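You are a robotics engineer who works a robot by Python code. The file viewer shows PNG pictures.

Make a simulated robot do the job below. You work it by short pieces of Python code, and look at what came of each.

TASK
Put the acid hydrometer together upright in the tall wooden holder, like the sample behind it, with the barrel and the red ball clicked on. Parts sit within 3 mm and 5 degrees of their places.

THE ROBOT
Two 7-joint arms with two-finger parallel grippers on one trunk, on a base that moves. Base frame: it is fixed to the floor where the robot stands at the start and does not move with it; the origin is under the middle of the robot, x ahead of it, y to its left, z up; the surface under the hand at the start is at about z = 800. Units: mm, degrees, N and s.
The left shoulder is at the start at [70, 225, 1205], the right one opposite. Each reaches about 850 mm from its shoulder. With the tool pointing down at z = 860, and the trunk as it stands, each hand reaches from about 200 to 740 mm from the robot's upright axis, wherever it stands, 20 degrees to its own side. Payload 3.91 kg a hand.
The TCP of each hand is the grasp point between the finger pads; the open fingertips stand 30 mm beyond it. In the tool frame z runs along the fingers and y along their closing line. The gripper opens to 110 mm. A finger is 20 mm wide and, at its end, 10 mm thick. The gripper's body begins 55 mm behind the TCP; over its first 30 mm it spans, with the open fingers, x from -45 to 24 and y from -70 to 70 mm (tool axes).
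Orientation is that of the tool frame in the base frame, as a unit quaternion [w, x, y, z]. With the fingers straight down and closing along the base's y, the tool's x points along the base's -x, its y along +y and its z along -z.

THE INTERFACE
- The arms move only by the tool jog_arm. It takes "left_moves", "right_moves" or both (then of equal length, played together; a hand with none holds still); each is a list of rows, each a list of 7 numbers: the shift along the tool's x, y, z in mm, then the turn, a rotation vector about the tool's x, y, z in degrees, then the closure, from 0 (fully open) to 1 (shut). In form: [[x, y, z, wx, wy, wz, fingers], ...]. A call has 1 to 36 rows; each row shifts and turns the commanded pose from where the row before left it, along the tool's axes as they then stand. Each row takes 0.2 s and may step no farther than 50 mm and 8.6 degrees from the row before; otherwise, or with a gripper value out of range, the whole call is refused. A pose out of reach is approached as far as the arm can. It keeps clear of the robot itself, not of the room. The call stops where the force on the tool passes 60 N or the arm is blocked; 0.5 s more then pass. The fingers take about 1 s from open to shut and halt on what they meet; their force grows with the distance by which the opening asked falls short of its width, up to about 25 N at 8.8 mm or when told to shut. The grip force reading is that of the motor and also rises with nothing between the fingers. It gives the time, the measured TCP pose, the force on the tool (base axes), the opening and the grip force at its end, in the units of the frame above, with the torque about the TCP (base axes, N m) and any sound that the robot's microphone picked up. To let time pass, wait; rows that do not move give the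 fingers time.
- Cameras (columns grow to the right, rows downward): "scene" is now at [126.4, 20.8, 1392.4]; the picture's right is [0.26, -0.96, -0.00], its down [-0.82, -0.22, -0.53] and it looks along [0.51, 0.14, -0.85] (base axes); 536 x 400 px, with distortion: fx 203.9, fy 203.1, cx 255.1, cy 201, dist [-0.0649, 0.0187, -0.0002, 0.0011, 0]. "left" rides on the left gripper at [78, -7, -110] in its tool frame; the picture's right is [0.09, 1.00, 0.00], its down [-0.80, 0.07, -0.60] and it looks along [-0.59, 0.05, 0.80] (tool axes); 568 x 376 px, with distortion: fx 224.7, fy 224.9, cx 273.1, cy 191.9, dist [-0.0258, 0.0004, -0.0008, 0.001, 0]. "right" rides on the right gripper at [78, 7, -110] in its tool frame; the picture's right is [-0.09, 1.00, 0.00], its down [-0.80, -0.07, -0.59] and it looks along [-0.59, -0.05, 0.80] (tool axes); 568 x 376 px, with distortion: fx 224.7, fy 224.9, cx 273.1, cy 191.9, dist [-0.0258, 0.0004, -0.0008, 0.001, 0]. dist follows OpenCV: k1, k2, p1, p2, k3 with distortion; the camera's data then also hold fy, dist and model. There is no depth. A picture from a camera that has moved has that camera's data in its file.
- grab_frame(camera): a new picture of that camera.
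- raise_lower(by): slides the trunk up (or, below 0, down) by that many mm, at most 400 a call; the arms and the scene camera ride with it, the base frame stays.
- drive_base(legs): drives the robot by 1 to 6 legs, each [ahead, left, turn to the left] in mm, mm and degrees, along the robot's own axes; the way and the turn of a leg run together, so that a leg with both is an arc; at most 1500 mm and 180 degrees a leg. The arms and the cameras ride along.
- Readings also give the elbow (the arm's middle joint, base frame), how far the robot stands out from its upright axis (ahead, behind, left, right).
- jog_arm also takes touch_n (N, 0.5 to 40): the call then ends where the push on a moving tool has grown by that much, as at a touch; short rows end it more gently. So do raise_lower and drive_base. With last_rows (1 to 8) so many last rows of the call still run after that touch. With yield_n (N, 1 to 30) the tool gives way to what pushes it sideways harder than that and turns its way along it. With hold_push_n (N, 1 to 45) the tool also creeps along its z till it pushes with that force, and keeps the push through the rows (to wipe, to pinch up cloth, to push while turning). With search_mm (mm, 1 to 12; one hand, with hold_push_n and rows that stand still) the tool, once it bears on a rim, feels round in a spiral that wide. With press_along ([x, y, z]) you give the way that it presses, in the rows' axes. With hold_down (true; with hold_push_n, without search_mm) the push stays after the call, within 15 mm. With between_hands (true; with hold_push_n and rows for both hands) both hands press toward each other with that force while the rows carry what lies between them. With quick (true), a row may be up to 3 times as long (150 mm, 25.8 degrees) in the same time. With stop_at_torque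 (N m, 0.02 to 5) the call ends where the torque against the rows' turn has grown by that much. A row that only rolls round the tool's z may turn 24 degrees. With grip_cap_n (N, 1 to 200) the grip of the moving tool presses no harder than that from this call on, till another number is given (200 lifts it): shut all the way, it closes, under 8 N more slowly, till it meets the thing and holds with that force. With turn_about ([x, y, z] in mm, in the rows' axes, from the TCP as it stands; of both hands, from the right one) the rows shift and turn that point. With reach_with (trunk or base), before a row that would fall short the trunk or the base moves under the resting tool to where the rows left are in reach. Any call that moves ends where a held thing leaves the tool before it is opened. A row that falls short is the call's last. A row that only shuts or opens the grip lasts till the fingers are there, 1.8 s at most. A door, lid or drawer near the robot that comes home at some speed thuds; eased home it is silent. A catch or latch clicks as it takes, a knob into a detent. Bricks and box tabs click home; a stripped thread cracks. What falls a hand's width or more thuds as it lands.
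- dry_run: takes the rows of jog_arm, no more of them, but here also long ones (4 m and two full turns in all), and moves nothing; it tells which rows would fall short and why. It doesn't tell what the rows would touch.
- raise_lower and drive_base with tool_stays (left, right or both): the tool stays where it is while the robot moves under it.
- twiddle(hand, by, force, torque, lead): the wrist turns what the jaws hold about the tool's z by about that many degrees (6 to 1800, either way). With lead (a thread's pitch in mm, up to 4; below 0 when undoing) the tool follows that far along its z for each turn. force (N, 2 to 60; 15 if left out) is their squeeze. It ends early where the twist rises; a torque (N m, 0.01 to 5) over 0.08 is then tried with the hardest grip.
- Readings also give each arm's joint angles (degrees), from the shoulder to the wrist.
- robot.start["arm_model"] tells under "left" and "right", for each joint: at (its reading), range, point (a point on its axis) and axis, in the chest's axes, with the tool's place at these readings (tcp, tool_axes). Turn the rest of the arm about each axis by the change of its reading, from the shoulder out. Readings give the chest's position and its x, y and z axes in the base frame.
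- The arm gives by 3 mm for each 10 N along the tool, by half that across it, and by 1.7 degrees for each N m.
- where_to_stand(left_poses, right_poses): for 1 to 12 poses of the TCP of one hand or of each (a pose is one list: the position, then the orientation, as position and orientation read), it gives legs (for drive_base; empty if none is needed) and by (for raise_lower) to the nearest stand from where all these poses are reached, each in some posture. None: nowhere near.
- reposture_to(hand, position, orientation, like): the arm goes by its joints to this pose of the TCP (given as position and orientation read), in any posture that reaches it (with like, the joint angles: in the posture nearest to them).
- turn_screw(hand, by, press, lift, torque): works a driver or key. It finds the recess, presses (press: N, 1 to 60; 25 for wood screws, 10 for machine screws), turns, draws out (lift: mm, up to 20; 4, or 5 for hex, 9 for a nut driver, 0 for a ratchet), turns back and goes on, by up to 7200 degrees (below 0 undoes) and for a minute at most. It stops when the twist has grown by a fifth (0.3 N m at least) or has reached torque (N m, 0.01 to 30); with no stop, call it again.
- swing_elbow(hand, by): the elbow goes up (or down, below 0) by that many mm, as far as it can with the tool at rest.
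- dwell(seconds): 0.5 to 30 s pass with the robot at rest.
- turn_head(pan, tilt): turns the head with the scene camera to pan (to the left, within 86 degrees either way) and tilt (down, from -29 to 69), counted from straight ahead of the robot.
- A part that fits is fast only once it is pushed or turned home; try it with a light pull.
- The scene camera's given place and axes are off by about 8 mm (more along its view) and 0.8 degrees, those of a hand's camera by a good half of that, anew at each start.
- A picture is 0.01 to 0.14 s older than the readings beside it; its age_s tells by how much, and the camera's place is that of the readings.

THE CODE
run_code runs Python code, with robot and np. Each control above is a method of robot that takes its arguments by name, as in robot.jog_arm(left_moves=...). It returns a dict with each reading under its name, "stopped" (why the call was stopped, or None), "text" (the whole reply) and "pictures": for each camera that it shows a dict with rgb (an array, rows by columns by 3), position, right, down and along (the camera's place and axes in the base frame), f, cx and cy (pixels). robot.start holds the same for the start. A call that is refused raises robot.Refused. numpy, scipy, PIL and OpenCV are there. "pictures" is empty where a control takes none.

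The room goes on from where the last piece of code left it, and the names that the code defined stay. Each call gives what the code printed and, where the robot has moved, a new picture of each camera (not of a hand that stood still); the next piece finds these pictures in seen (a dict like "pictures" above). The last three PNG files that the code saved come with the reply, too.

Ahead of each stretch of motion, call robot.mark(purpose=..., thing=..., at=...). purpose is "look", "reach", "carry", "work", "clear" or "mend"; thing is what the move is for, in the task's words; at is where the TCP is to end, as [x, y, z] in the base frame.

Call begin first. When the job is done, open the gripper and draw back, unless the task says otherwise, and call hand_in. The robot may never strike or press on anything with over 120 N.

Request:
begin()

```text
The code runs in /workdir/runs/start0.
clock: 0.0
left_position: [436.7, 268.7, 1124.1]
left_orientation: [-0.001, 0.0, 1.0, 0.0]
left_wrist_force: [-0.5, 0.1, 0.0]
left_moment: [0.0, -0.02, 0.01]
left_gripper_width: 109.9
left_finger_force: 0.0
left_joint angles: [-23.4, 137.8, 38.1, 111.0, -76.0, 41.1, 142.1]
left_elbow: [177.2, 416.9, 1410.2]
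right_position: [302.6, -52.8, 1093.1]
right_orientation: [0.001, 0.0, 1.0, -0.001]
right_wrist_force: [0.5, 0.3, -0.6]
right_moment: [0.02, -0.02, 0.02]
right_gripper_width: 109.9
right_finger_force: 0.1
right_joint angles: [126.4, 27.8, -89.5, 130.1, -81.5, 35.6, -164.8]
right_elbow: [290.0, -347.2, 1367.3]
trunk travel left (down, up): [-700.0, 240.0]
robot x, y, heading: [-0.5, 1.3, 0.1]
stands out: [489.0, 265.0, 499.0, 405.0]
chest position: [5.3, 1.8, 1204.4]
chest axes: [[1.0, 0.0, -0.0034], [0.0, 1.0, -0.0008], [0.0034, 0.0008, 1.0]]
head pan, tilt: [15.3, 58.0]
at 0 s; pictures: scene, right, left
```

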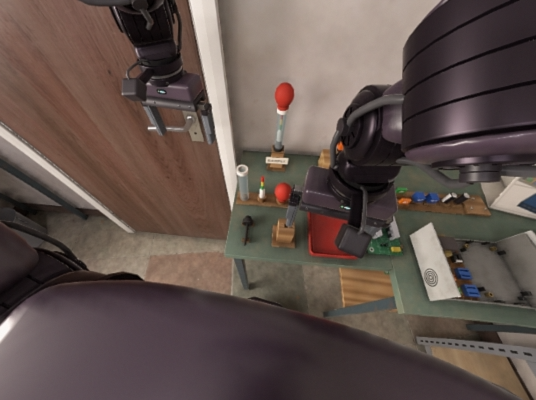

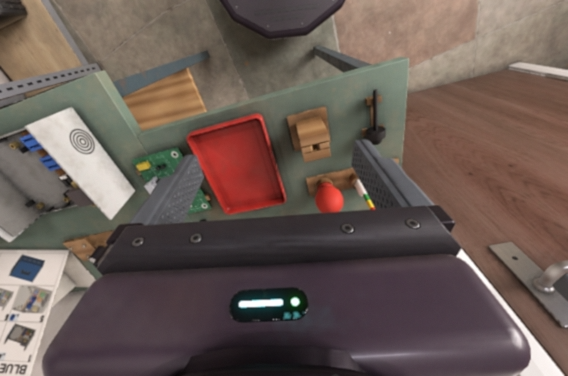

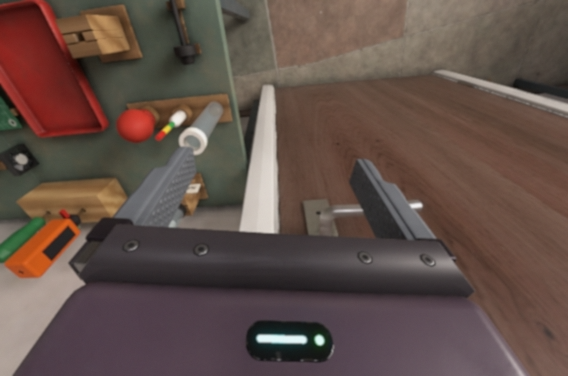

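```python
import cv2, numpy as np
from PIL import Image
print(robot.start.keys())
P=robot.start['pictures']
for k,v in P.items():
    print(k,{a:(b if a!='rgb' else b.shape) for a,b in v.items()})
def crop(p,x0,y0,x1,y1,s,name):
    im=p['rgb'][y0:y1,x0:x1]
    im=cv2.resize(im,None,fx=s,fy=s,interpolation=cv2.INTER_CUBIC)
    Image.fromarray(im).save(name)
crop(P['scene'],210,70,350,270,6,'a.png')
crop(P['right'],260,70,420,230,6,'b.png')
crop(P['left'],40,0,260,240,4,'c.png')
print(robot.start['arm_model'])
```

```text
dict_keys(['stopped', 'text', 'clock', 'left_position', 'left_orientation', 'left_wrist_force', 'left_moment', 'left_gripper_width', 'left_finger_force', 'left_joint angles', 'left_elbow', 'right_position', 'right_orientation', 'right_wrist_force', 'right_moment', 'right_gripper_width', 'right_finger_force', 'right_joint angles', 'right_elbow', 'trunk travel left (down, up)', 'robot x, y, heading', 'stands out', 'chest position', 'chest axes', 'head pan, tilt', 'pictures', 'arm_model'])
scene {'position': array([ 126.4,   20.8, 1392.4]), 'right': array([ 2.647e-01, -9.643e-01, -1.000e-04]), 'down': array([-0.8196, -0.2249, -0.5269]), 'along': array([ 0.5081,  0.1396, -0.8499]), 'f': 203.9, 'cx': 255.1, 'cy': 201.0, 'fy': 203.1, 'dist': array([-0.0649,  0.0187, -0.0002,  0.0011,  0.    ]), 'model': 'radial', 'age_s': 0.031, 'rgb': (400, 536, 3)}
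right {'position': array([ 225.4,  -45.2, 1204.1]), 'right': array([ 0.0892,  0.996 , -0.0016]), 'down': array([ 0.8011, -0.0708,  0.5943]), 'along': array([ 0.5918, -0.0542, -0.8042]), 'f': 224.7, 'cx': 273.1, 'cy': 191.9, 'fy': 224.9, 'dist': array([-0.0258,  0.0004, -0.0008,  0.001 ,  0.    ]), 'model': 'radial', 'age_s': 0.049, 'rgb': (376, 568, 3)}
left {'position': array([ 359.6,  258.7, 1233.9]), 'right': array([-8.780e-02,  9.961e-01,  8.000e-04]), 'down': array([0.8012, 0.0702, 0.5942]), 'along': array([ 0.5919,  0.0528, -0.8043]), 'f': 224.7, 'cx': 273.1, 'cy': 191.9, 'fy': 224.9, 'dist': array([-0.0258,  0.0004, -0.0008,  0.001 ,  0.    ]), 'model': 'radial', 'age_s': 0.022, 'rgb': (376, 568, 3)}
{'left': {'at': [-23.38, 137.84, 38.12, 111.03, -75.98, 41.15, 142.12], 'range': [[-66.0, 170.0], [-23.0, 147.0], [-147.0, 147.0], [2.0, 144.0], [-84.0, 84.0], [-115.0, 115.0], [-172.0, 172.0]], 'point': [[65.9, 154.1, 0.5], [65.9, 224.1, 0.6], [92.2, 284.4, 62.0], [171.2, 416.1, 206.6], [388.9, 235.0, 168.9], [428.2, 265.3, 112.7], [428.6, 265.4, 57.7]], 'axis': [[0.0, -1.0, -0.0008], [0.9192, 0.0003, -0.3937], [-0.2919, -0.6706, -0.6819], [0.3595, 0.5838, -0.728], [-0.5906, -0.4617, -0.6619], [-0.6139, 0.7894, -0.0029], [-0.0059, -0.0009, 1.0]], 'slides': [False, False, False, False, False, False, False], 'tcp': [429.3, 265.5, -77.3], 'tool_axes': [[-1.0, 0.0001, -0.0059], [0.0001, 1.0, 0.0009], [0.0059, 0.0009, -1.0]]}, 'right': {'at': [126.38, 27.8, -89.53, 130.09, -81.49, 35.58, -164.79], 'range': [[-66.0, 170.0], [-23.0, 147.0], [-147.0, 147.0], [2.0, 144.0], [-84.0, 84.0], [-115.0, 115.0], [-172.0, 172.0]], 'point': [[65.9, -155.9, 0.3], [65.9, -225.9, 0.2], [129.9, -268.0, 47.6], [286.5, -348.3, 163.9], [252.3, -65.6, 141.2], [294.8, -54.1, 80.4], [295.1, -54.1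, 25.4]], 'axis': [[0.0, -1.0, -0.0008], [0.5958, 0.0006, -0.8031], [0.7104, -0.4668, 0.5266], [-0.5988, -0.0078, 0.8008], [0.7816, 0.2123, 0.5865], [-0.2613, 0.9652, -0.0011], [0.0059, 0.0004, -1.0]], 'slides': [False, False, False, False, False, False, False], 'tcp': [295.9, -54.1, -109.6], 'tool_axes': [[-1.0, 0.001, -0.0059], [0.001, 1.0, 0.0004], [0.0059, 0.0004, -1.0]]}}
at 0 s; pictures: a.png, b.png, c.png
```

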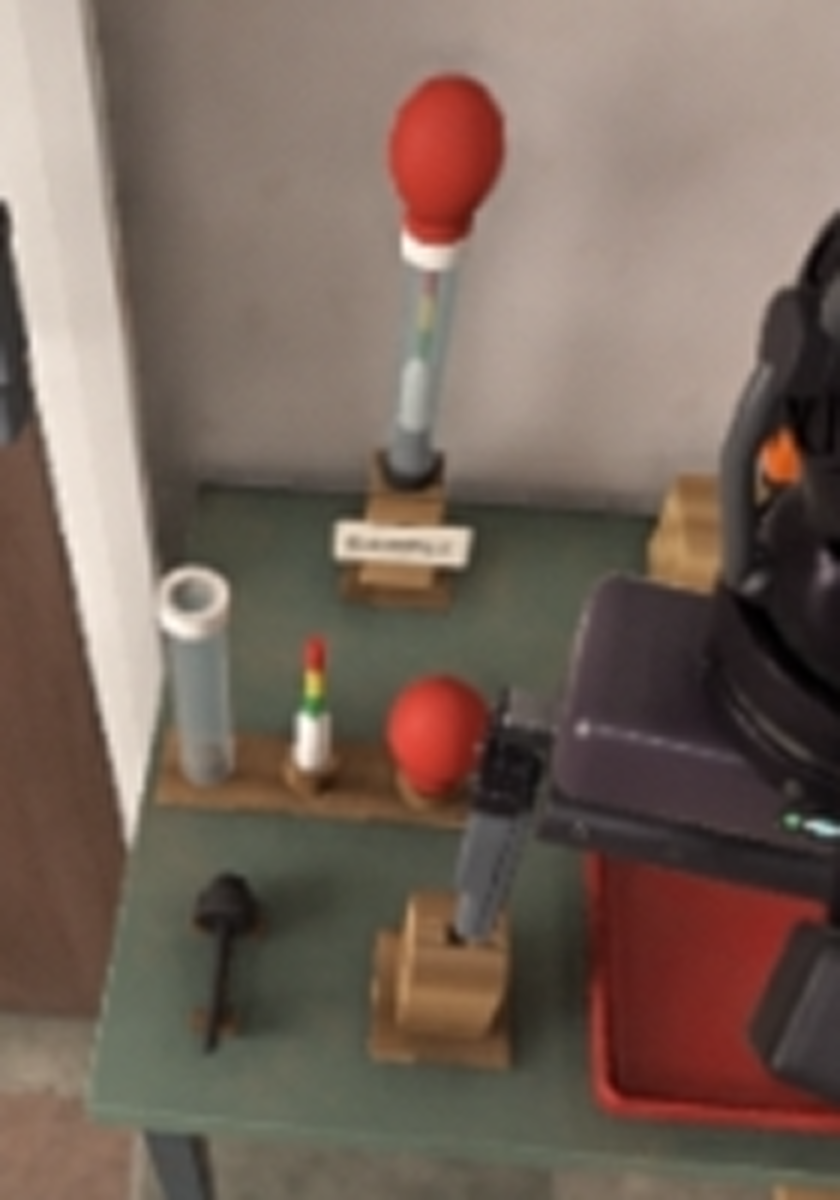

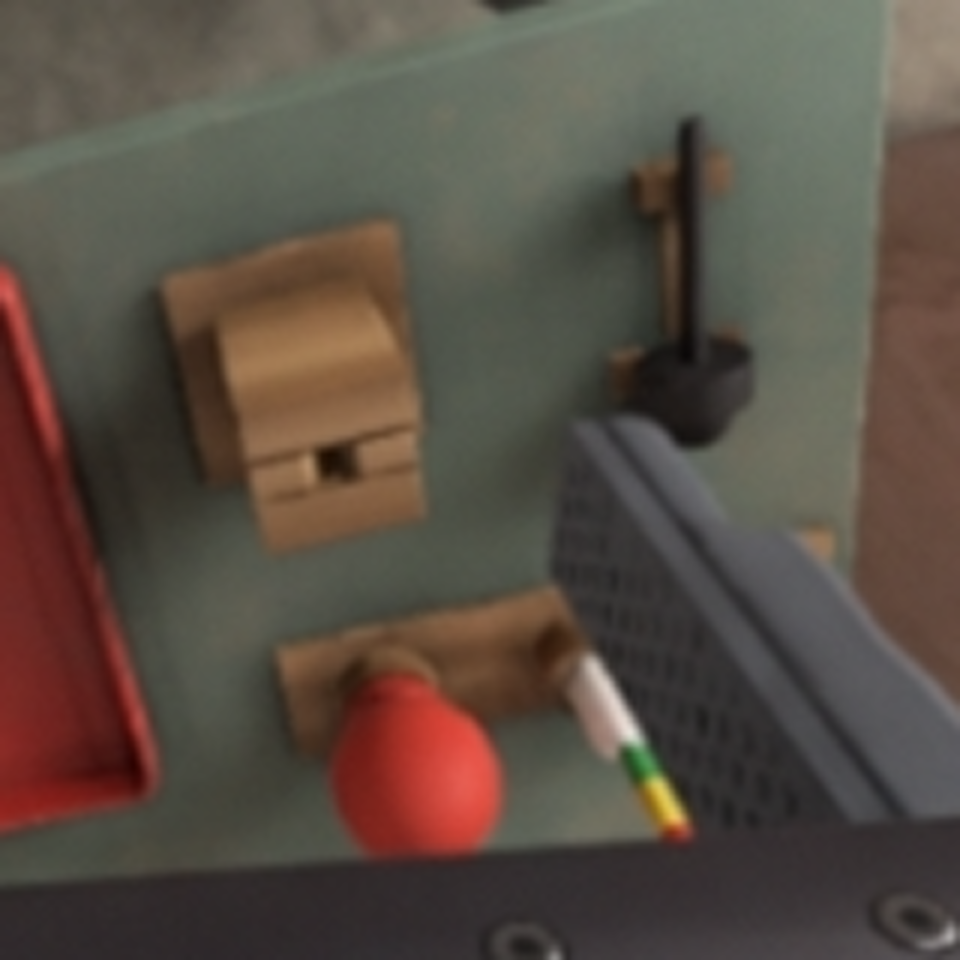

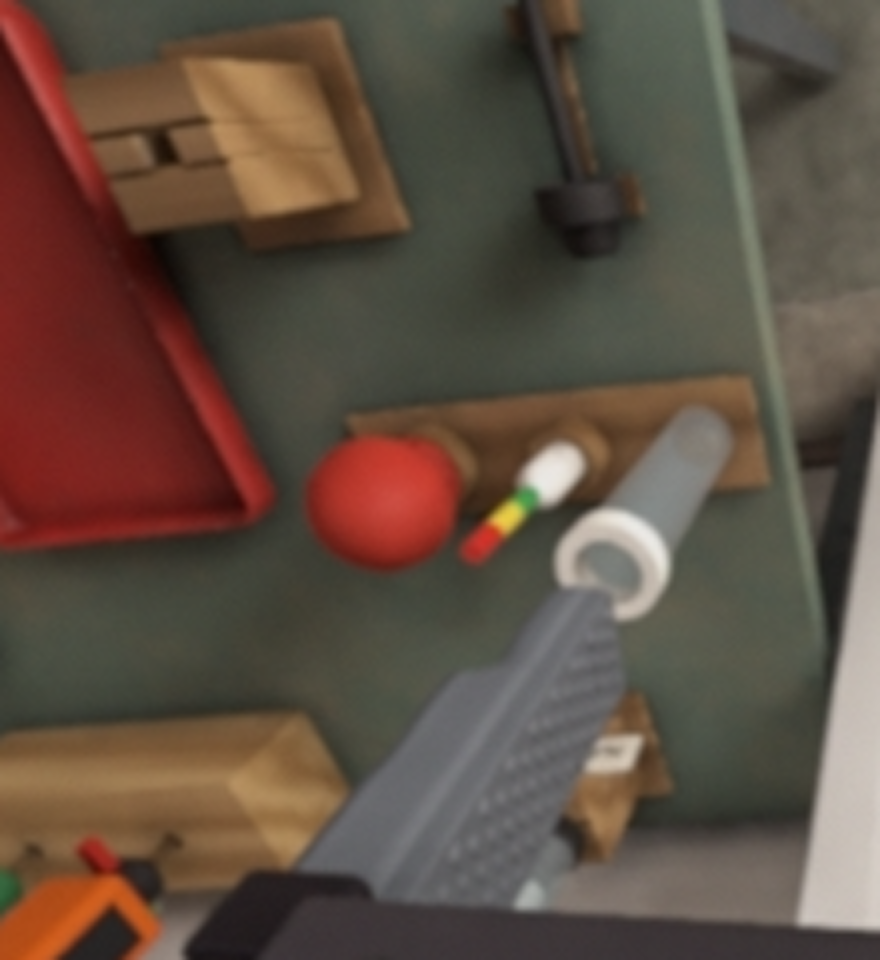

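```python
from scipy.spatial.transform import Rotation as Rot
from scipy.optimize import least_squares
np.set_printoptions(precision=2,suppress=True)
def Kof(p): return np.array([[p['f'],0,p['cx']],[0,p['fy'],p['cy']],[0,0,1.]])
def Rof(p): return np.array([p['right'],p['down'],p['along']])
def ray(p,u,v):
    n=cv2.undistortPointsIter(np.array([[[u,v]]],float),Kof(p),np.array(p['dist'],float),None,None,(3,100,1e-9))[0,0]
    d=Rof(p).T@np.array([n[0],n[1],1]); return np.array(p['position'],float),d/np.linalg.norm(d)
def proj(p,X):
    X=np.atleast_2d(np.array(X,float)); c=(X-p['position'])@Rof(p).T
    uv,_=cv2.projectPoints(c,np.zeros(3),np.zeros(3),Kof(p),np.array(p['dist'],float)); return uv[:,0]
def tri(obs):
    A=np.zeros((3,3));b=np.zeros(3)
    for p,u,v in obs:
        o,d=ray(p,u,v);M=np.eye(3)-np.outer(d,d);A+=M;b+=M@o
    X=np.linalg.solve(A,b)
    return X,[np.round(proj(p,X)[0]-[u,v],1) for p,u,v in obs]
def onz(p,u,v,z):
    o,d=ray(p,u,v); return o+d*(z-o[2])/d[2]
S,Rr,L=P['scene'],P['right'],P['left']
def cp(x0,y0,s): return lambda u,v:(x0+(u+.5)/s-.5,y0+(v+.5)/s-.5)
a=cp(210,70,6);b=cp(260,70,6);c=cp(40,0,4)
F={
'hole':[(S,*a(455,935)),(Rr,*b(335,463)),(L,*c(163,148))],
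'ball':[(S,*a(439,732)),(Rr,*b(417,785)),(L,*c(383,503))],
'floattop':[(S,*a(316,642)),(L,*c(474,552))],
'barreltop':[(S,*a(195,592)),(L,*c(610,567))],
'barrelbot':[(S,*a(208,768)),(L,*c(701,435))],
'nozzletip':[(S,*a(210,1048)),(Rr,*b(692,121))],
'nozzlehead':[(S,*a(228,880)),(Rr,*b(692,432)),(L,*c(594,247))],
'holderbase_nl':[(S,*a(372,1058)),(Rr,*b(396,220)),(L,*c(335,18))],
'holderbase_nr':[(S,*a(512,1063)),(Rr,*b(163,276)),(L,*c(163,47))],
'holderbase_fl':[(S,*a(376,932)),(L,*c(409,229))],
'top_fl':[(S,*a(411,893)),(Rr,*b(425,514)),(L,*c(247,217))],
'top_fr':[(Rr,*b(272,553)),(L,*c(132,233))],
'rack_nr':[(Rr,*b(277,652)),(L,*c(348,416))],
'rack_nl':[(S,*a(155,802)),(L,*c(750,377))],
'tablecorner':[(S,*a(90,1112)),(Rr,408.5,58.5)],
}
for k,o in F.items(): print(k,*tri(o))
```

```text
hole [384.33   4.41 876.34] [array([-0.1, -1.5]), array([-1.8,  0.2]), array([ 0.8, -3.3])]
ball [510.08  35.96 857.65] [array([-0.4, -1.8]), array([-1.8, -0.2]), array([ 0.4, -2.9])]
floattop [504.27 100.36 915.48] [array([ 0.7, -1. ]), array([ 1. , -2.2])]
barreltop [494.49 159.71 943.83] [array([ 0.4, -0.6]), array([ 0.7, -1.3])]
barrelbot [493.95 159.32 788.61] [array([ 0.6, -0.6]), array([ 0.8, -1.3])]
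nozzletip [315.4  104.33 829.79] [array([-0. , -0.8]), array([-0.4, -1.5])]
nozzlehead [413.28 125.02 814.24] [array([-0.1, -0.9]), array([-1.2,  0.1]), array([ 0.4, -1.8])]
holderbase_nl [344.18  31.15 799.91] [array([-0.7, -1.7]), array([-2.5, -0.5]), array([ 0.2, -2.6])]
holderbase_nr [356.95 -37.38 801.45] [array([-0.9, -1. ]), array([-2.4,  1.1]), array([ 0.3, -2.8])]
holderbase_fl [415.22  40.13 791.92] [array([ 0.7, -0.8]), array([ 1. , -1.8])]
top_fl [401.2   28.33 877.69] [array([ 0.1, -1.9]), array([-1.9,  0.5]), array([ 1.2, -4.6])]
top_fr [410.26 -11.49 882.72] [array([-0.8,  2.3]), array([ 1. , -2.7])]
rack_nr [493.04  -1.13 804.77] [array([-0.4,  1.4]), array([ 0.7, -1.5])]
rack_nl [466.37 183.15 783.41] [array([ 0.7, -0.6]), array([ 1. , -1.4])]
tablecorner [276.6  154.36 811.77] [array([-0.1, -1.5]), array([-0.7, -2.9])]
at 0 s; pictures: none, as the robot has not moved
```

```python
def grab(cam,n=6):
    ps=[]
    for i in range(n):
        r=robot.grab_frame(camera=cam); ps.append(r['pictures'][cam])
    p=dict(ps[-1]); p['rgb']=np.mean([q['rgb'].astype(float) for q in ps],0).round().astype(np.uint8); p['cam']=cam
    p['rd']={k:v for k,v in r.items() if k!='pictures'}
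    return p
S0=grab('scene',10);R0=grab('right',10);L0=grab('left',10)
print(S0['rd']['text'])
def crop(p,x0,y0,x1,y1,s,name,gam=1.0,pts=None):
    im=p['rgb'][y0:y1,x0:x1]
    im=(255*(im/255.)**gam).astype(np.uint8)
    im=cv2.resize(im,None,fx=s,fy=s,interpolation=cv2.INTER_LANCZOS4)
    if pts is not None:
        for u,v in proj(p,pts):
            cv2.circle(im,(int(round((u-x0+.5)*s-.5)),int(round((v-y0+.5)*s-.5))),2,(0,255,255),-1)
    Image.fromarray(im).save(name)
crop(S0,255,75,315,180,10,'a.png',0.8)
crop(R0,280,80,400,180,8,'b.png',0.6)
crop(L0,50,0,240,165,6,'c.png',0.6)
```

```text
taken
at 0 s; pictures: a.png, b.png, c.png
```

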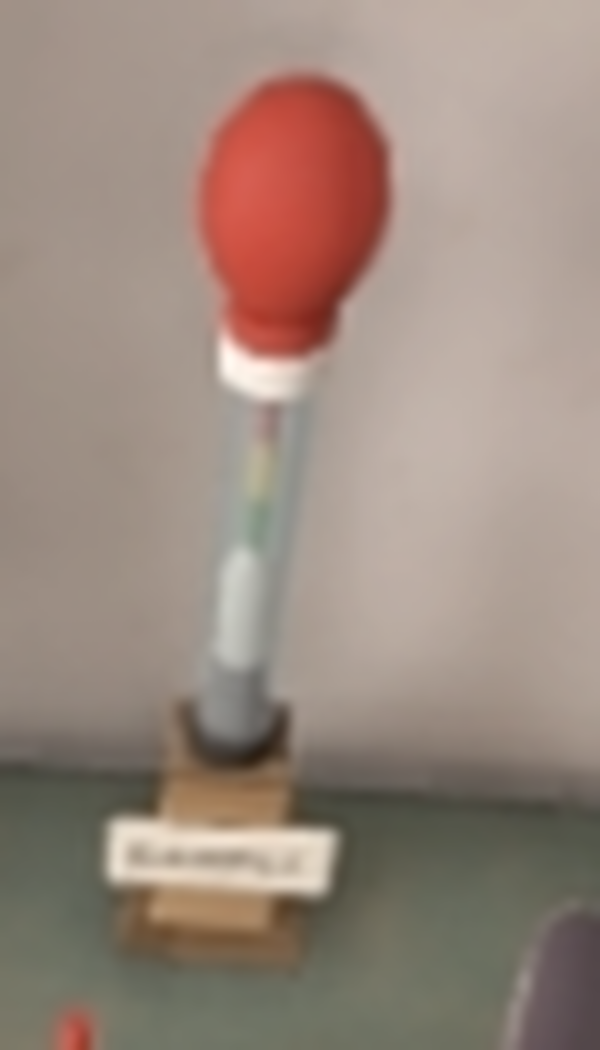

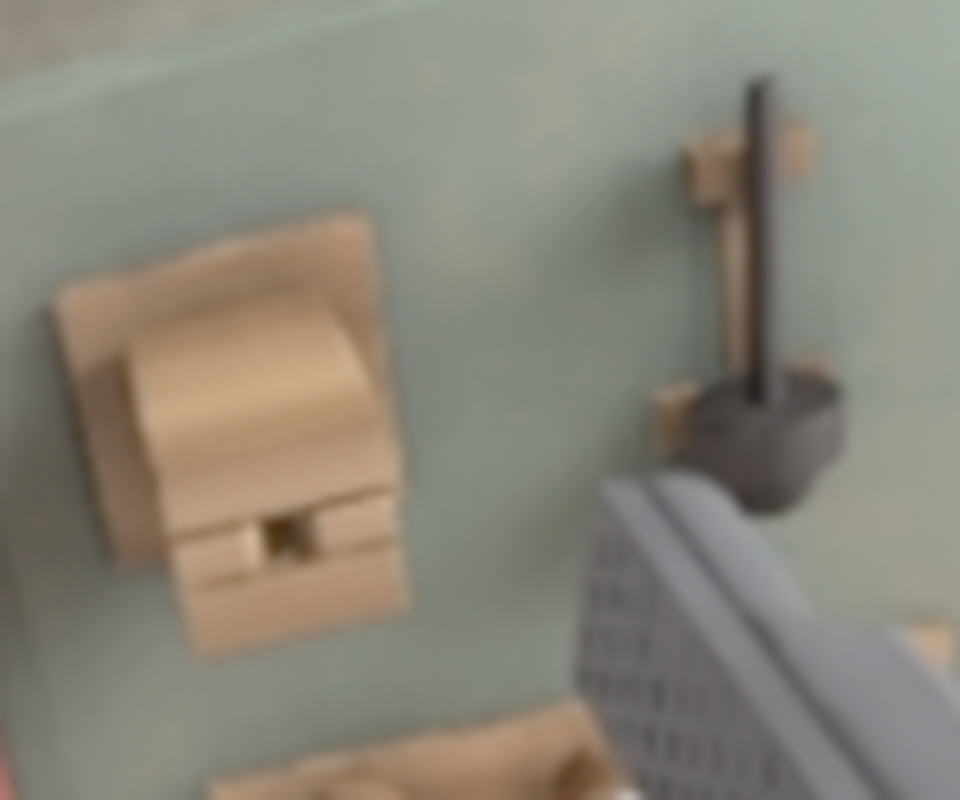

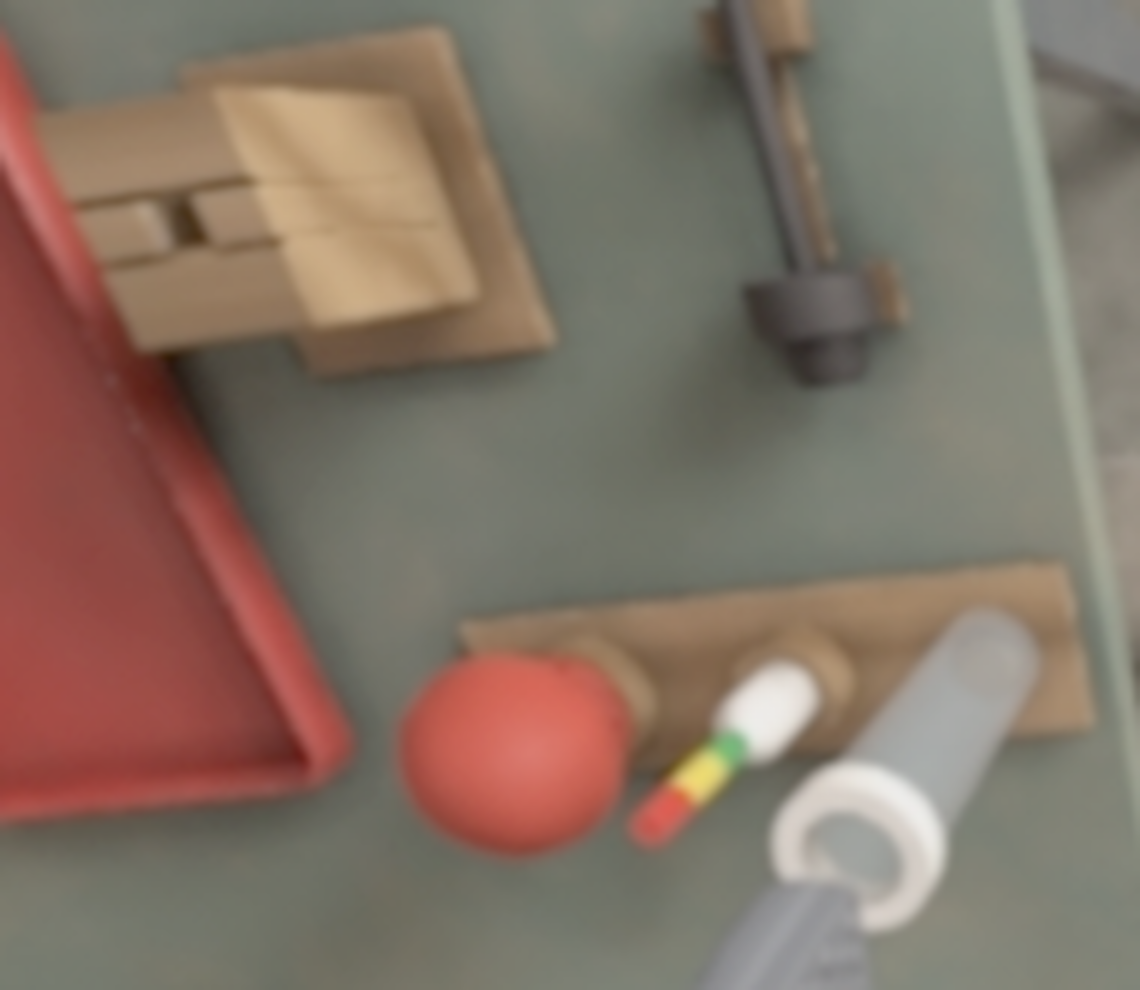

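```python
def q2R(q): return Rot.from_quat([q[1],q[2],q[3],q[0]]).as_matrix()
def R2q(R):
    q=Rot.from_matrix(R).as_quat(); return [float(q[3]),float(q[0]),float(q[1]),float(q[2])]
CAL={'scene':np.zeros(6),'left':np.zeros(6),'right':np.zeros(6)}
def corr(p,cal=None):
    c=(cal or CAL)[p['cam']]; q=dict(p); R=Rof(p)
    U,_,Vt=np.linalg.svd(R); R=U@Vt
    q['position']=np.array(p['position'])+R.T@c[:3]
    R2=Rot.from_rotvec(np.radians(c[3:])).as_matrix()@R
    q['right'],q['down'],q['along']=R2; return q
b2=cp(280,80,8);c2=cp(50,0,6)
OBS={
'hole':[(S0,*a(455,935)),(R0,*b2(286,538)),(L0,*c2(178,222))],
'ball':[(S0,*a(439,732)),(R0,*b(417,785)),(L0,*c2(514,754))],
'floattop':[(S0,*a(316,642)),(L0,*c2(652,828))],
'barreltop':[(S0,*a(195,592)),(L0,*c2(856,853))],
'barrelbot':[(S0,*a(208,768)),(L0,*c2(988,657))],
'nozzletip':[(S0,*a(210,1048)),(R0,*b2(762,84))],
'hb_nl':[(S0,*a(372,1058)),(R0,*b2(369,213)),(L0,*c2(443,27))],
'hb_nr':[(S0,*a(512,1063)),(R0,*b2(54,296)),(L0,*c2(183,70))],
'hb_fl':[(S0,*a(376,932)),(L0,*c2(554,344))],
'top_fl':[(S0,*a(411,893)),(R0,*b2(410,608)),(L0,*c2(312,329))],
'top_fr':[(R0,*b2(198,660)),(L0,*c2(140,352))],
'top_nl':[(R0,*b2(394,432)),(L0,*c2(214,89))],
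'rack_nr':[(R0,*b2(211,784)),(L0,*c2(461,624))],
'rack_nl':[(S0,*a(155,802)),(L0,*c2(1063,563))],
'tablecorner':[(S0,*a(90,1112)),(R0,408.5,58.5)],
}
GROUPS=[['hb_nl','hb_nr','hb_fl'],['top_fl','top_fr','top_nl'],['rack_nr','rack_nl']]
VERT=[('barreltop','barrelbot')]
def BA(OBS,GROUPS,VERT,sig=0.6,verbose=True):
    global CAL,PT
    names=list(OBS); X0=[tri([(corr(p),u,v) for p,u,v in OBS[k]])[0] for k in names]
    cams=['scene','left','right']
    def f(x):
        cal={c:x[6*i:6*i+6] for i,c in enumerate(cams)}; X=dict(zip(names,x[18:].reshape(-1,3))); r=[]; cache={}
        for k in names:
            for p,u,v in OBS[k]:
                if id(p) not in cache: cache[id(p)]=corr(p,cal)
                r+=list((proj(cache[id(p)],X[k])[0]-[u,v])/sig)
        for c in cams:
            s=1 if c=='scene' else .55
            r+=list(cal[c]/(s*np.array([4,4,7,.5,.5,.5])))
        for g in GROUPS:
            z=np.array([X[k][2] for k in g]); r+=list((z-z.mean())/0.2)
        for k1,k2 in VERT: r+=list((X[k1]-X[k2])[:2]/0.5)
        return np.array(r)
    x0=np.concatenate([CAL[c] for c in cams]+X0)
    s=least_squares(f,x0,loss='soft_l1',f_scale=2)
    CAL={c:s.x[6*i:6*i+6] for i,c in enumerate(cams)}; PT=dict(zip(names,s.x[18:].reshape(-1,3)))
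    sd=np.sqrt(np.diag(np.linalg.inv(s.jac.T@s.jac)))
    if verbose:
        for i,c in enumerate(cams): print(c,CAL[c],sd[6*i:6*i+6])
        for i,k in enumerate(names): print(k,PT[k],sd[18+3*i:21+3*i],[tuple(np.round(proj(corr(p),PT[k])[0]-[u,v],1).tolist()) for p,u,v in OBS[k]])
BA(OBS,GROUPS,VERT)
print('back corner',onz(corr(S0),*a(200,485),800),onz(corr(S0),*a(650,517),800))
print('front',onz(corr(S0),*a(90,1112),800),onz(corr(S0),*a(840,1165),800))
print('handle',tri([(corr(S0),148,128),(corr(L0),421,206)]),tri([(corr(S0),188,128),(corr(L0),322,212)]))
print('sample top of holder',onz(corr(S0),*a(412,468),878))
```

```text
scene [-1.07 -1.93  0.23 -0.49  0.19 -0.1 ] [3.26 3.43 4.87 0.34 0.31 0.33]
left [ 0.55 -1.91  1.98 -0.03 -0.12 -0.31] [2.13 2.11 3.27 0.23 0.25 0.26]
right [-0.85  1.44 -1.76  0.13  0.05  0.11] [2.13 2.01 3.18 0.25 0.26 0.25]
hole [386.19   6.21 877.11] [2.91 2.37 5.37] [(0.6, 0.1), (0.2, 0.2), (0.1, -0.2)]
ball [511.68  38.54 859.12] [4.05 2.44 5.81] [(-0.1, -0.4), (-0.0, -0.4), (-0.1, 0.1)]
floattop [501.72 105.29 922.84] [4.   2.53 5.76] [(-0.1, 0.1), (-0.0, 0.1)]
barreltop [491.23 163.43 951.46] [3.88 2.29 5.51] [(-0.3, 0.7), (-0.3, 0.2)]
barrelbot [491.19 163.31 803.67] [3.9  2.32 7.79] [(0.1, -0.2), (0.3, -0.0)]
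nozzletip [323.38 110.68 814.99] [ 3.69  3.78 10.79] [(0.0, 0.4), (0.1, 0.2)]
hb_nl [346.25  34.48 800.36] [2.79 2.35 6.51] [(-0.5, -0.2), (-0.0, -0.3), (-0.2, 0.2)]
hb_nr [359.1  -35.24 800.36] [2.92 2.78 6.51] [(-0.3, 0.8), (0.1, -0.0), (-0.2, 0.3)]
hb_fl [415.02  46.49 800.36] [3.28 2.39 6.51] [(0.1, 0.1), (0.0, 0.0)]
top_fl [404.04  31.21 879.3 ] [3.05 2.25 5.24] [(0.5, -0.8), (0.1, 0.9), (0.2, -1.1)]
top_fr [412.08 -11.49 879.3 ] [3.12 2.51 5.24] [(0.2, 0.7), (-0.1, -0.4)]
top_nl [362.2   24.71 879.38] [2.78 2.29 5.24] [(-0.5, -1.4), (0.3, 0.5)]
rack_nr [493.72  -0.76 801.03] [4.07 2.82 6.78] [(-0.1, 0.3), (0.2, -0.2)]
rack_nl [462.2  186.39 801.02] [3.67 2.47 6.78] [(-0.0, -0.2), (-0.0, -0.1)]
tablecorner [282.89 161.43 800.48] [ 3.12  4.48 10.68] [(-0.1, -0.4), (-0.1, -0.2)]
back corner [713.41 237.6  800.  ] [764.5  -63.24 800.  ]
front [281.83 160.95 800.  ] [ 351.31 -199.58  800.  ]
handle (array([537.8 , 478.4 , 998.86]), [array([-0.1,  0. ]), array([-0.3,  0.1])]) (array([ 541.2 ,  336.79, 1020.95]), [array([-0.2,  0.3]), array([-0.4,  0.8])])
sample top of holder [683.57  90.68 878.  ]
at 0 s; pictures: none, as the robot has not moved
```

```python
def ori(psi,th,roll=0):
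    psi,th=np.radians([psi,th]); f=np.array([np.cos(psi),np.sin(psi),0]); up=np.array([0,0,1.])
    z=np.sin(th)*f-np.cos(th)*up; y=np.cross(up,f); x=np.cross(y,z)
    return np.array([x,y,z]).T@Rot.from_euler('z',roll,degrees=True).as_matrix()
ST={k:v for k,v in robot.start.items() if k!='pictures'}
def pose(h,r=None):
    r=r or ST; return np.array(r[h+'_position'],float),q2R(r[h+'_orientation'])
def rows_from(p0,R0,poses):
    rows=[]
    for p,R,g in poses:
        d=R0.T@(np.array(p)-p0); w=np.degrees(Rot.from_matrix(R0.T@R).as_rotvec())
        rows.append([*map(float,d),*map(float,w),float(g)]); p0,R0=np.array(p,float),R
    return rows
pl,Rl=pose('left');pr,Rr_=pose('right')
for psi in [10,-20,-45,-70]:
    seq=[([400,125,930],ori(10,-8),.4),([400,125,820],ori(10,-8),.4),([400,125,900],ori(10,-8),1),([384,60,970],ori((10+psi)/2,37),1),([386,6,975],ori(psi,82),1),([386,6,890],ori(psi,82),1)]
    print(psi,robot.dry_run(left_moves=rows_from(pl,Rl,seq))['text'])
for psi in [10,40,70]:
    seq=[([400,125,930],ori(10,-8),.4),([400,125,820],ori(10,-8),.4),([400,125,900],ori(10,-8),1),([384,60,970],ori((10+psi)/2,37),1),([386,6,975],ori(psi,82),1),([386,6,890],ori(psi,82),1)]
    print('R',psi,robot.dry_run(right_moves=rows_from(pr,Rr_,seq))['text'])
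```

```text
10 left hand would fall short: row 1, 2, 3, 4, 5, 6 (row 1: joint 1, 7 at its end (1 is at the shoulder); short by 35.0 mm and 2.0 degrees; another posture of the arm reaches the last pose; with reach_with the robot looks for a place from which the rows are in reach)
-20 left hand would fall short: row 1, 2, 3, 4, 5, 6 (row 1: joint 1, 7 at its end (1 is at the shoulder); short by 35.0 mm and 2.0 degrees; another posture of the arm reaches the last pose; with reach_with the robot looks for a place from which the rows are in reach)
-45 left hand would fall short: row 1, 2, 3, 4, 5, 6 (row 1: joint 1, 7 at its end (1 is at the shoulder); short by 35.0 mm and 2.0 degrees; another posture of the arm reaches the last pose; with reach_with the robot looks for a place from which the rows are in reach)
-70 left hand would fall short: row 1, 2, 3, 4, 5, 6 (row 1: joint 1, 7 at its end (1 is at the shoulder); short by 35.0 mm and 2.0 degrees; another posture of the arm reaches the last pose; with reach_with the robot looks for a place from which the rows are in reach)
R 10 right hand would fall short: row 1, 2, 3, 5, 6 (row 1: the arm would meet the robot's body; short by 7.0 mm and 0.0 degrees; another posture of the arm reaches the last pose; with reach_with the robot looks for a place from which the rows are in reach)
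R 40 right hand would fall short: row 1, 2, 3, 5, 6 (row 1: the arm would meet the robot's body; short by 7.0 mm and 0.0 degrees; another posture of the arm reaches the last pose; with reach_with the robot looks for a place from which the rows are in reach)
R 70 right hand would fall short: row 1, 2, 3, 4, 5, 6 (row 1: the arm would meet the robot's body; short by 7.0 mm and 0.0 degrees; another posture of the arm reaches the last pose; with reach_with the robot looks for a place from which the rows are in reach)
at 0 s; pictures: scene
```

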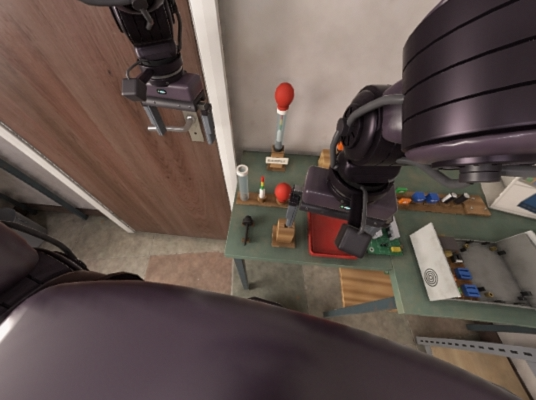

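```python
AM=robot.start['arm_model']
def rotm(ax,a):
    K=np.array([[0,-ax[2],ax[1]],[ax[2],0,-ax[0]],[-ax[1],ax[0],0]]); return np.eye(3)+np.sin(a)*K+(1-np.cos(a))*K@K
for h in AM:
    m=AM[h]; m['_ax']=np.array([np.array(x)/np.linalg.norm(x) for x in m['axis']]); m['_pt']=np.array(m['point']); m['_at']=np.array(m['at']); m['_rg']=np.array(m['range'])
def fk(h,q,chest=None):
    m=AM[h]; R=np.eye(3); t=np.zeros(3); pts=[];axs=[]
    for i in range(7):
        pts.append(R@m['_pt'][i]+t); axs.append(R@m['_ax'][i])
        Ri=rotm(m['_ax'][i],np.radians(q[i]-m['_at'][i])); ti=m['_pt'][i]-Ri@m['_pt'][i]
        t=R@ti+t; R=R@Ri
    p=R@np.array(m['tcp'])+t; Rt=R@np.array(m['tool_axes']).T
    cp_,cR=chest if chest else (np.array(ST['chest position']),np.array(ST['chest axes']).T)
    return cR@p+cp_,cR@Rt,np.array(pts)@cR.T+cp_,np.array(axs)@cR.T
for h in AM: print(fk(h,AM[h]['at'])[:3])
def ik(h,p,R,q0,chest=None,it=80,center=0.0):
    q=np.array(q0,float); rg=AM[h]['_rg']
    for k in range(it):
        pp,RR,pts,axs=fk(h,q,chest)
        e=np.concatenate([p-pp,200*Rot.from_matrix(R@RR.T).as_rotvec()])
        J=np.vstack([np.cross(axs,pp-pts).T,200*axs.T])
        W=np.ones(7)
        for _ in range(3):
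            Jw=J*W; dq=W*(Jw.T@np.linalg.solve(Jw@Jw.T+100*np.eye(6),e))
            if center:
                u=(q-rg.mean(1))/((rg[:,1]-rg[:,0])/2); g=-center*u**7*W
                dq=dq+W*(g-Jw.T@np.linalg.solve(Jw@Jw.T+1*np.eye(6),Jw@g))
            dq=np.degrees(dq); bad=((q+dq>rg[:,1])&(q>=rg[:,1]-1e-6))|((q+dq<rg[:,0])&(q<=rg[:,0]+1e-6))
            if not (bad&(W>0)).any(): break
            W[bad]=0
        dq*=min(1,15/max(1e-9,abs(dq).max())); q=np.clip(q+dq,rg[:,0],rg[:,1])
        if np.linalg.norm(e)<.3 and (not center or k>25): break
    return q,np.linalg.norm(e)
def margin(h,q):
    rg=AM[h]['_rg']; return np.minimum(q-rg[:,0],rg[:,1]-q).min()
rng=np.random.default_rng(0)
def sols(h,p,R,n=25,chest=None):
    out=[]
    for i in range(n):
        rg=AM[h]['_rg']; q,e=ik(h,np.array(p,float),R,rng.uniform(rg[:,0],rg[:,1]),chest,center=.1)
        if e<2 and not any(abs(q-o).max()<15 for o in out): out.append(q)
    return out
np.set_printoptions(precision=1,suppress=True,linewidth=160)
for h in ['left','right']:
  for nm,p,R in [('grasp',[400,125,820],ori(10,-8)),('ins10',[386,6,890],ori(10,82)),('ins-45',[386,6,890],ori(-45,82)),('ins45',[386,6,890],ori(45,82)),('ins-80',[386,6,890],ori(-80,82))]:
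    for q in sols(h,p,R): print(h,nm,q,round(margin(h,q)),fk(h,q)[2][3])
```

```text
(array([ 434.34,  267.24, 1125.43]), array([[-1.,  0.,  0.],
       [ 0.,  1.,  0.],
       [-0.,  0., -1.]]), array([[  71.2 ,  155.9 , 1204.55],
       [  71.2 ,  225.9 , 1204.6 ],
       [  97.71,  286.25, 1265.86],
       [ 177.2 ,  418.07, 1410.09],
       [ 394.77,  236.94, 1371.79],
       [ 433.88,  267.19, 1315.43],
       [ 434.1 ,  267.25, 1260.43]]))
(array([ 300.83,  -52.39, 1093.84]), array([[-1.,  0.,  0.],
       [ 0.,  1., -0.],
       [-0., -0., -1.]]), array([[  71.2 , -154.1 , 1204.6 ],
       [  71.2 , -224.1 , 1204.56],
       [ 135.36, -266.16, 1251.77],
       [ 292.36, -346.37, 1367.6 ],
       [ 258.08,  -63.69, 1344.79],
       [ 300.37,  -52.24, 1283.84],
       [ 300.49,  -52.28, 1228.84]]))
left grasp [  82.3   34.8 -103.8  102.2  -75.3   -2.2  166.9] 5 [ 325.6  381.2 1165.4]
left ins10 [-34.9 -10.9 -47.9 109.5  47.4  15.4 -21.9] 12 [-84.9 154.8 957.7]
left ins10 [-17.9   0.3 -62.5 106.2  70.7   4.5 -12.1] 13 [-12.4 209.8 916.3]
left ins-45 [-34.6   0.2  -7.4 122.2 -38.   -8.8  -4.6] 22 [-82.8 224.3 946.4]
left ins-45 [169.6 135.9 131.8 123.4  11.1  -4.   20.2] 0 [ 43.4 424.  980.1]
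left ins-45 [ -8.3  45.4 -50.9 123.4  13.2  -4.2  21.2] 21 [ 51.8 428.7 983.5]
left ins-45 [  34.7   52.8 -101.3  121.9   41.3   -9.8   35.2] 22 [ 180.   453.1 1040.5]
left ins-45 [-28.4  22.6 -22.5 123.3 -15.1  -4.4   6.8] 21 [-45.7 334.4 949.8]
left ins-45 [ 14.2  52.6 -77.6 122.7  29.3  -6.7  29.3] 21 [ 123.8  452.5 1014.1]
left ins-80 [ -5.4  24.  -12.6 107.4 -62.7   9.   15.2] 21 [ 64.4 343.9 928.1]
left ins-80 [  6.5  46.2 -39.  110.8 -33.2  19.7  28.5] 33 [111.  433.6 990.9]
left ins-80 [  69.9   53.5 -123.6  111.5   22.4   21.7   55.8] 23 [ 247.5  457.2 1128.3]
right grasp [  82.9  -14.4 -106.7   63.6  -76.5    7.8  158.8] 7 [ 354.2 -131.1 1163.3]
right grasp [  17.3  -19.1  -42.    78.2    7.9 -110.5   27.9] 4 [ 168.5 -113.3  942.5]
right grasp [  26.7  -16.8  -56.9   71.7   52.4 -114.9   -3.8] 0 [ 207.8 -121.6  957.1]
right ins10 [-32.2   5.5 -46.1 117.9  33.9   1.8 -16.5] 26 [ -77.  -238.6  943.3]
right ins10 [-50.9 -19.4 -27.4 119.1  -0.5   5.9 -33.4] 4 [-134.8 -115.6 1014.3]
right ins10 [-11.6  18.9 -66.9 115.6  58.7  -7.   -5.1] 25 [  20.3 -304.   919.2]
right ins10 [  87.9   -1.1 -143.2  119.   -10.6 -109.2  152.1] 4 [ 370.2 -206.5 1177.6]
right ins10 [  6.7  23.3 -85.8 113.2  75.8 -16.2   1.6] 8 [ 105.7 -324.4  923.2]
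right ins10 [-42.6  -6.3 -35.8 118.8  16.7   4.9 -24.9] 17 [-117.7 -179.5  974.9]
right ins45 [ 31.9  51.1 -98.2 121.5  40.  -10.5  33.7] 23 [ 176.4 -445.2 1030. ]
right ins45 [-35.2  -6.   -5.9 121.3 -41.9 -11.1  -8.6] 17 [ -84.6 -190.5  949.6]
right ins45 [168.6 138.9 132.8 122.9   9.6  -4.9  18.1] 1 [  38.  -410.3  970.8]
right ins45 [ -7.4  43.6 -52.1 122.8  13.4  -5.2  20.1] 21 [  53.9 -419.6  976.7]
right ins45 [  50.4   47.1 -119.9  120.4   51.9  -14.6   39.6] 24 [ 232.1 -432.  1058.5]
at 0 s; pictures: none, as the robot has not moved
```

```python
import time
def seqL(psi,al=10):
    return [([400,125,930],ori(10,-al),.4),([400,125,835],ori(10,-al),.4),([400,125,900],ori(10,-al),1),([384,60,970],ori((10+psi)/2,45-al),1),([386,6,985],ori(psi,90-al),1),([386,6,885],ori(psi,90-al),1)]
t0=time.time()
for dx,dy,dz in [(0,0,-150),(0,0,-250),(-100,0,0),(-100,0,-150),(-100,0,-250),(-200,0,-150),(-100,-100,-150),(-100,-100,-250)]:
  for psi in [-20]:
    off=np.array([dx,dy,dz])
    sl=[(np.array(p)-off,R,g) for p,R,g in seqL(psi)]
    sr=[(np.array([400,-260,1100]),ori(60,0),0)]*len(sl)
    print((dx,dy,dz),psi,robot.dry_run(left_moves=rows_from(pl,Rl,sl),right_moves=rows_from(pr,Rr_,sr))['text'][:330])
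print(time.time()-t0)
```

```text
(0, 0, -150) -20 left hand would fall short: row 2, 3, 4, 5, 6 (row 2: joint 2, 5, 7 at its end (1 is at the shoulder); short by 81.0 mm and 0.0 degrees; another posture of the arm reaches the last pose; with reach_with the robot looks for a place from which the rows are in reach)
right hand would fall short: row 1, 2, 3, 4, 5, 6 (row 1: joint 1
(0, 0, -250) -20 left hand would fall short: row 1, 2, 3, 4, 5, 6 (row 1: joint 2, 5 at its end (1 is at the shoulder); short by 53.0 mm and 5.0 degrees; the last pose is in reach with the trunk moved by 100.0 mm; with reach_with the robot looks for a place from which the rows are in reach)
right hand would fall short: row 1, 2, 3, 4, 5, 6 (row 
(-100, 0, 0) -20 left hand would fall short: row 1, 2, 3, 4, 5, 6 (row 1: joint 1, 2 at its end (1 is at the shoulder); short by 72.0 mm and 4.0 degrees; another posture of the arm reaches the last pose; with reach_with the robot looks for a place from which the rows are in reach)
right hand would fall short: row 1, 2, 3, 4, 5, 6 (row 1: joint 1
(-100, 0, -150) -20 left hand would fall short: row 1, 2, 3, 4, 5, 6 (row 1: joint 2, 5 at its end (1 is at the shoulder); short by 72.0 mm and 6.0 degrees; another posture of the arm reaches the last pose; with reach_with the robot looks for a place from which the rows are in reach)
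right hand would fall short: row 1, 2, 3, 4, 5, 6 (row 1: joint 1
(-100, 0, -250) -20 left hand would fall short: row 1, 2, 3, 4, 5 (row 1: joint 2, 5 at its end (1 is at the shoulder); short by 101.0 mm and 9.0 degrees; another posture of the arm reaches the last pose; with reach_with the robot looks for a place from which the rows are in reach)
right hand would fall short: row 1, 2, 3, 4, 5, 6 (row 1: joint 1, 
(-200, 0, -150) -20 left hand would fall short: row 1, 2, 3, 4, 5, 6 (row 1: joint 2, 5 at its end (1 is at the shoulder); short by 139.0 mm and 9.0 degrees; another posture of the arm reaches the last pose; with reach_with the robot looks for a place from which the rows are in reach)
right hand would fall short: row 1, 2, 3, 4, 5, 6 (row 1: joint 
(-100, -100, -150) -20 left hand would fall short: row 1 (row 1: joint 2, 5 at its end (1 is at the shoulder); short by 12.0 mm and 2.0 degrees; another posture of the arm reaches the last pose; with reach_with the robot looks for a place from which the rows are in reach)
right hand would fall short: row 1, 2, 3, 4, 5, 6 (row 1: joint 1, 7 at its end 
(-100, -100, -250) -20 left hand would fall short: row 1, 2, 3, 4, 6 (row 1: joint 2, 5 at its end (1 is at the shoulder); short by 49.0 mm and 7.0 degrees; another posture of the arm reaches the last pose; with reach_with the robot looks for a place from which the rows are in reach)
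right hand would fall short: row 1, 2, 3, 4, 5, 6 (row 1: joint 1, 7
8.532727003097534
at 0 s; pictures: scene
```

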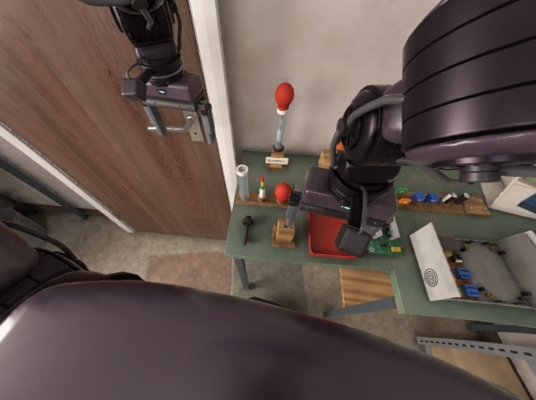

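```python
def best(h,p,R,q0,chest=None):
    q,e=ik(h,np.array(p,float),R,q0,chest,it=120,center=.15)
    if e>1: q,e=ik(h,np.array(p,float),R,q,chest,it=40)
    return q,e
def chest_at(dx,dy,dz,dth=0):
    Rz=Rot.from_euler('z',dth,degrees=True).as_matrix()
    return Rz@np.array(robot.start['chest position'])+[dx,dy,dz],Rz@np.array(robot.start['chest axes']).T
def track(h,seq,q0,chest=None,n=6):
    out=[];q=np.array(q0,float);pp,RR=None,None
    for p,R,*_ in seq:
        p=np.array(p,float)
        if pp is None: q,e=best(h,p,R,q,chest); mm=margin(h,q);ee=e
        else:
            w=Rot.from_matrix(RR.T@R).as_rotvec(); mm=999;ee=0
            for s in np.linspace(0,1,n+1)[1:]:
                q,e=ik(h,pp+(p-pp)*s,RR@Rot.from_rotvec(w*s).as_matrix(),q,chest,it=30,center=.15); mm=min(mm,margin(h,q));ee=max(ee,e)
        out.append((q.copy(),mm,ee)); pp,RR=p,R
    return out
rest=[([330,30,990],ori(-30,60),0),([480,163,1000],ori(-50,0),0),([491,163,945],ori(-50,0),0),([491,163,1060],ori(-50,0),0),([386,6,1070],ori(-50,0),0),([386,6,1030],ori(-50,0),0),([386,6,1150],ori(-50,0),0)]
for stand in [(0,0,0,0),(0,0,-100,0),(0,0,100,0),(-100,0,0,0),(-100,0,-100,0),(-60,-100,0,10),(-60,-100,-100,10),(0,0,0,15)]:
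    o=track('left',seqL(-20)+rest,[82,35,-104,102,-75,0,160],chest_at(*stand))
    print(stand,[round(m) if e<2 else 'X' for q,m,e in o])
    if stand in[(0,0,0,0),(0,0,-100,0)]:
        for q,m,e in o: print('   ',q,fk('left',q,chest_at(*stand))[2][3])
```

```text
(0, 0, 0, 0) [0, 0, 0, 'X', 'X', 0, 'X', 'X', 12, 11, 12, 17, 14]
    [  97.    36.7 -100.9  109.2  -83.2   13.   172. ] [ 321.9  389.6 1231.5]
    [  86.5   34.3 -106.3  102.5  -74.8    3.   167.7] [ 328.8  379.3 1183.1]
    [  97.6   35.4 -107.6  108.3  -77.    11.7  172. ] [ 325.2  384.3 1232.3]
    [ 83.   39.9 -86.  136.4 -84.  -37.8 172. ] [ 312.3  403.2 1176.3]
    [ 101.9   13.5 -131.9  137.2  -33.1  -99.   160.5] [ 362.7  281.6 1252.6]
    [  93.6   -3.4 -147.   122.2  -27.6 -103.3  172. ] [ 370.4  197.2 1206.4]
    [ 76.4  28.3 -99.4 144.  -84.  -81.2 172. ] [ 336.1  350.9 1137.3]
    [ 121.8   33.8 -121.   103.5  -72.1   22.5  106.1] [ 296.5  378.4 1332.3]
    [ 111.8   33.5 -118.9   99.5  -70.9   15.2  103.9] [ 315.8  377.  1292.2]
    [ 131.1   30.3 -124.1   99.9  -73.3   32.3  103.7] [ 279.8  363.1 1371.9]
    [ 132.2   14.3 -109.1  110.7  -67.6   35.4  136.5] [ 294.3  281.7 1398.2]
    [ 126.2   13.9 -109.9  111.7  -67.    28.7  137.4] [ 313.8  280.  1373.6]
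    [ 143.9   13.5 -109.4  105.6  -69.7   48.7  131.9] [ 251.   277.9 1439.7]
(0, 0, -100, 0) ['X', 'X', 'X', 'X', 'X', 0, 'X', 'X', 'X', 'X', 'X', 'X', 'X']
    [ 116.8   35.7 -105.7  110.8  -84.    30.7  172. ] [ 301.1  385.4 1214.5]
    [  97.1   36.8 -100.1  109.4  -84.    13.4  172. ] [ 321.5  390.1 1132.2]
    [ 110.5   36.4 -103.9  110.8  -84.    25.3  172. ] [ 309.7  388.5 1188.6]
    [107.9  41.3 -84.  136.8 -84.   -9.2 172. ] [ 297.6  408.8 1179.8]
    [ 51.6  27.1 -65.8 144.  -84.  -97.8 144.6] [292.  346.2 939.8]
    [ 103.2   12.7 -133.1  137.3  -30.3  -98.8  159.4] [ 362.3  277.6 1158.6]
    [  -4.3  -23.   -29.3  144.   -84.  -109.7   64.8] [ 68.2  99.8 831.7]
    [  15.1   -0.2  -10.   127.     4.7 -115.   -42.7] [168.4 221.2 820.1]
    [  14.8   -0.1   -9.9  120.9    4.7 -115.   -43.5] [166.9 222.1 819.6]
    [  22.1   -0.9   -9.4  125.3    4.7 -115.   -43.3] [202.5 217.8 834.2]
    [  14.9   -5.2  -32.8  136.     4.7 -115.   -16.8] [164.1 188.1 821.2]
    [  11.4   -3.6  -33.7  135.3    4.7 -115.   -16.5] [146.7 195.9 815.1]
    [  23.7  -10.6  -30.5  134.4    4.7 -115.   -16.7] [204.6 160.6 843.2]
(0, 0, 100, 0) [5, 6, 8, 'X', 'X', 'X', 'X', 4, 14, 13, 14, 17, 17]
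(-100, 0, 0, 0) [8, 8, 9, 0, 2, 24, 5, 11, 11, 9, 10, 15, 14]
(-100, 0, -100, 0) [7, 7, 7, 'X', 'X', 0, 0, 8, 9, 5, 8, 14, 12]
(-60, -100, 0, 10) [9, 10, 10, 11, 9, 16, 0, 7, 11, 9, 11, 16, 14]
(-60, -100, -100, 10) [8, 8, 9, 8, 2, 4, 'X', 5, 9, 6, 8, 14, 12]
(0, 0, 0, 15) [6, 6, 7, 'X', 'X', 'X', 0, 4, 16, 15, 16, 18, 17]
at 0 s; pictures: none, as the robot has not moved
```

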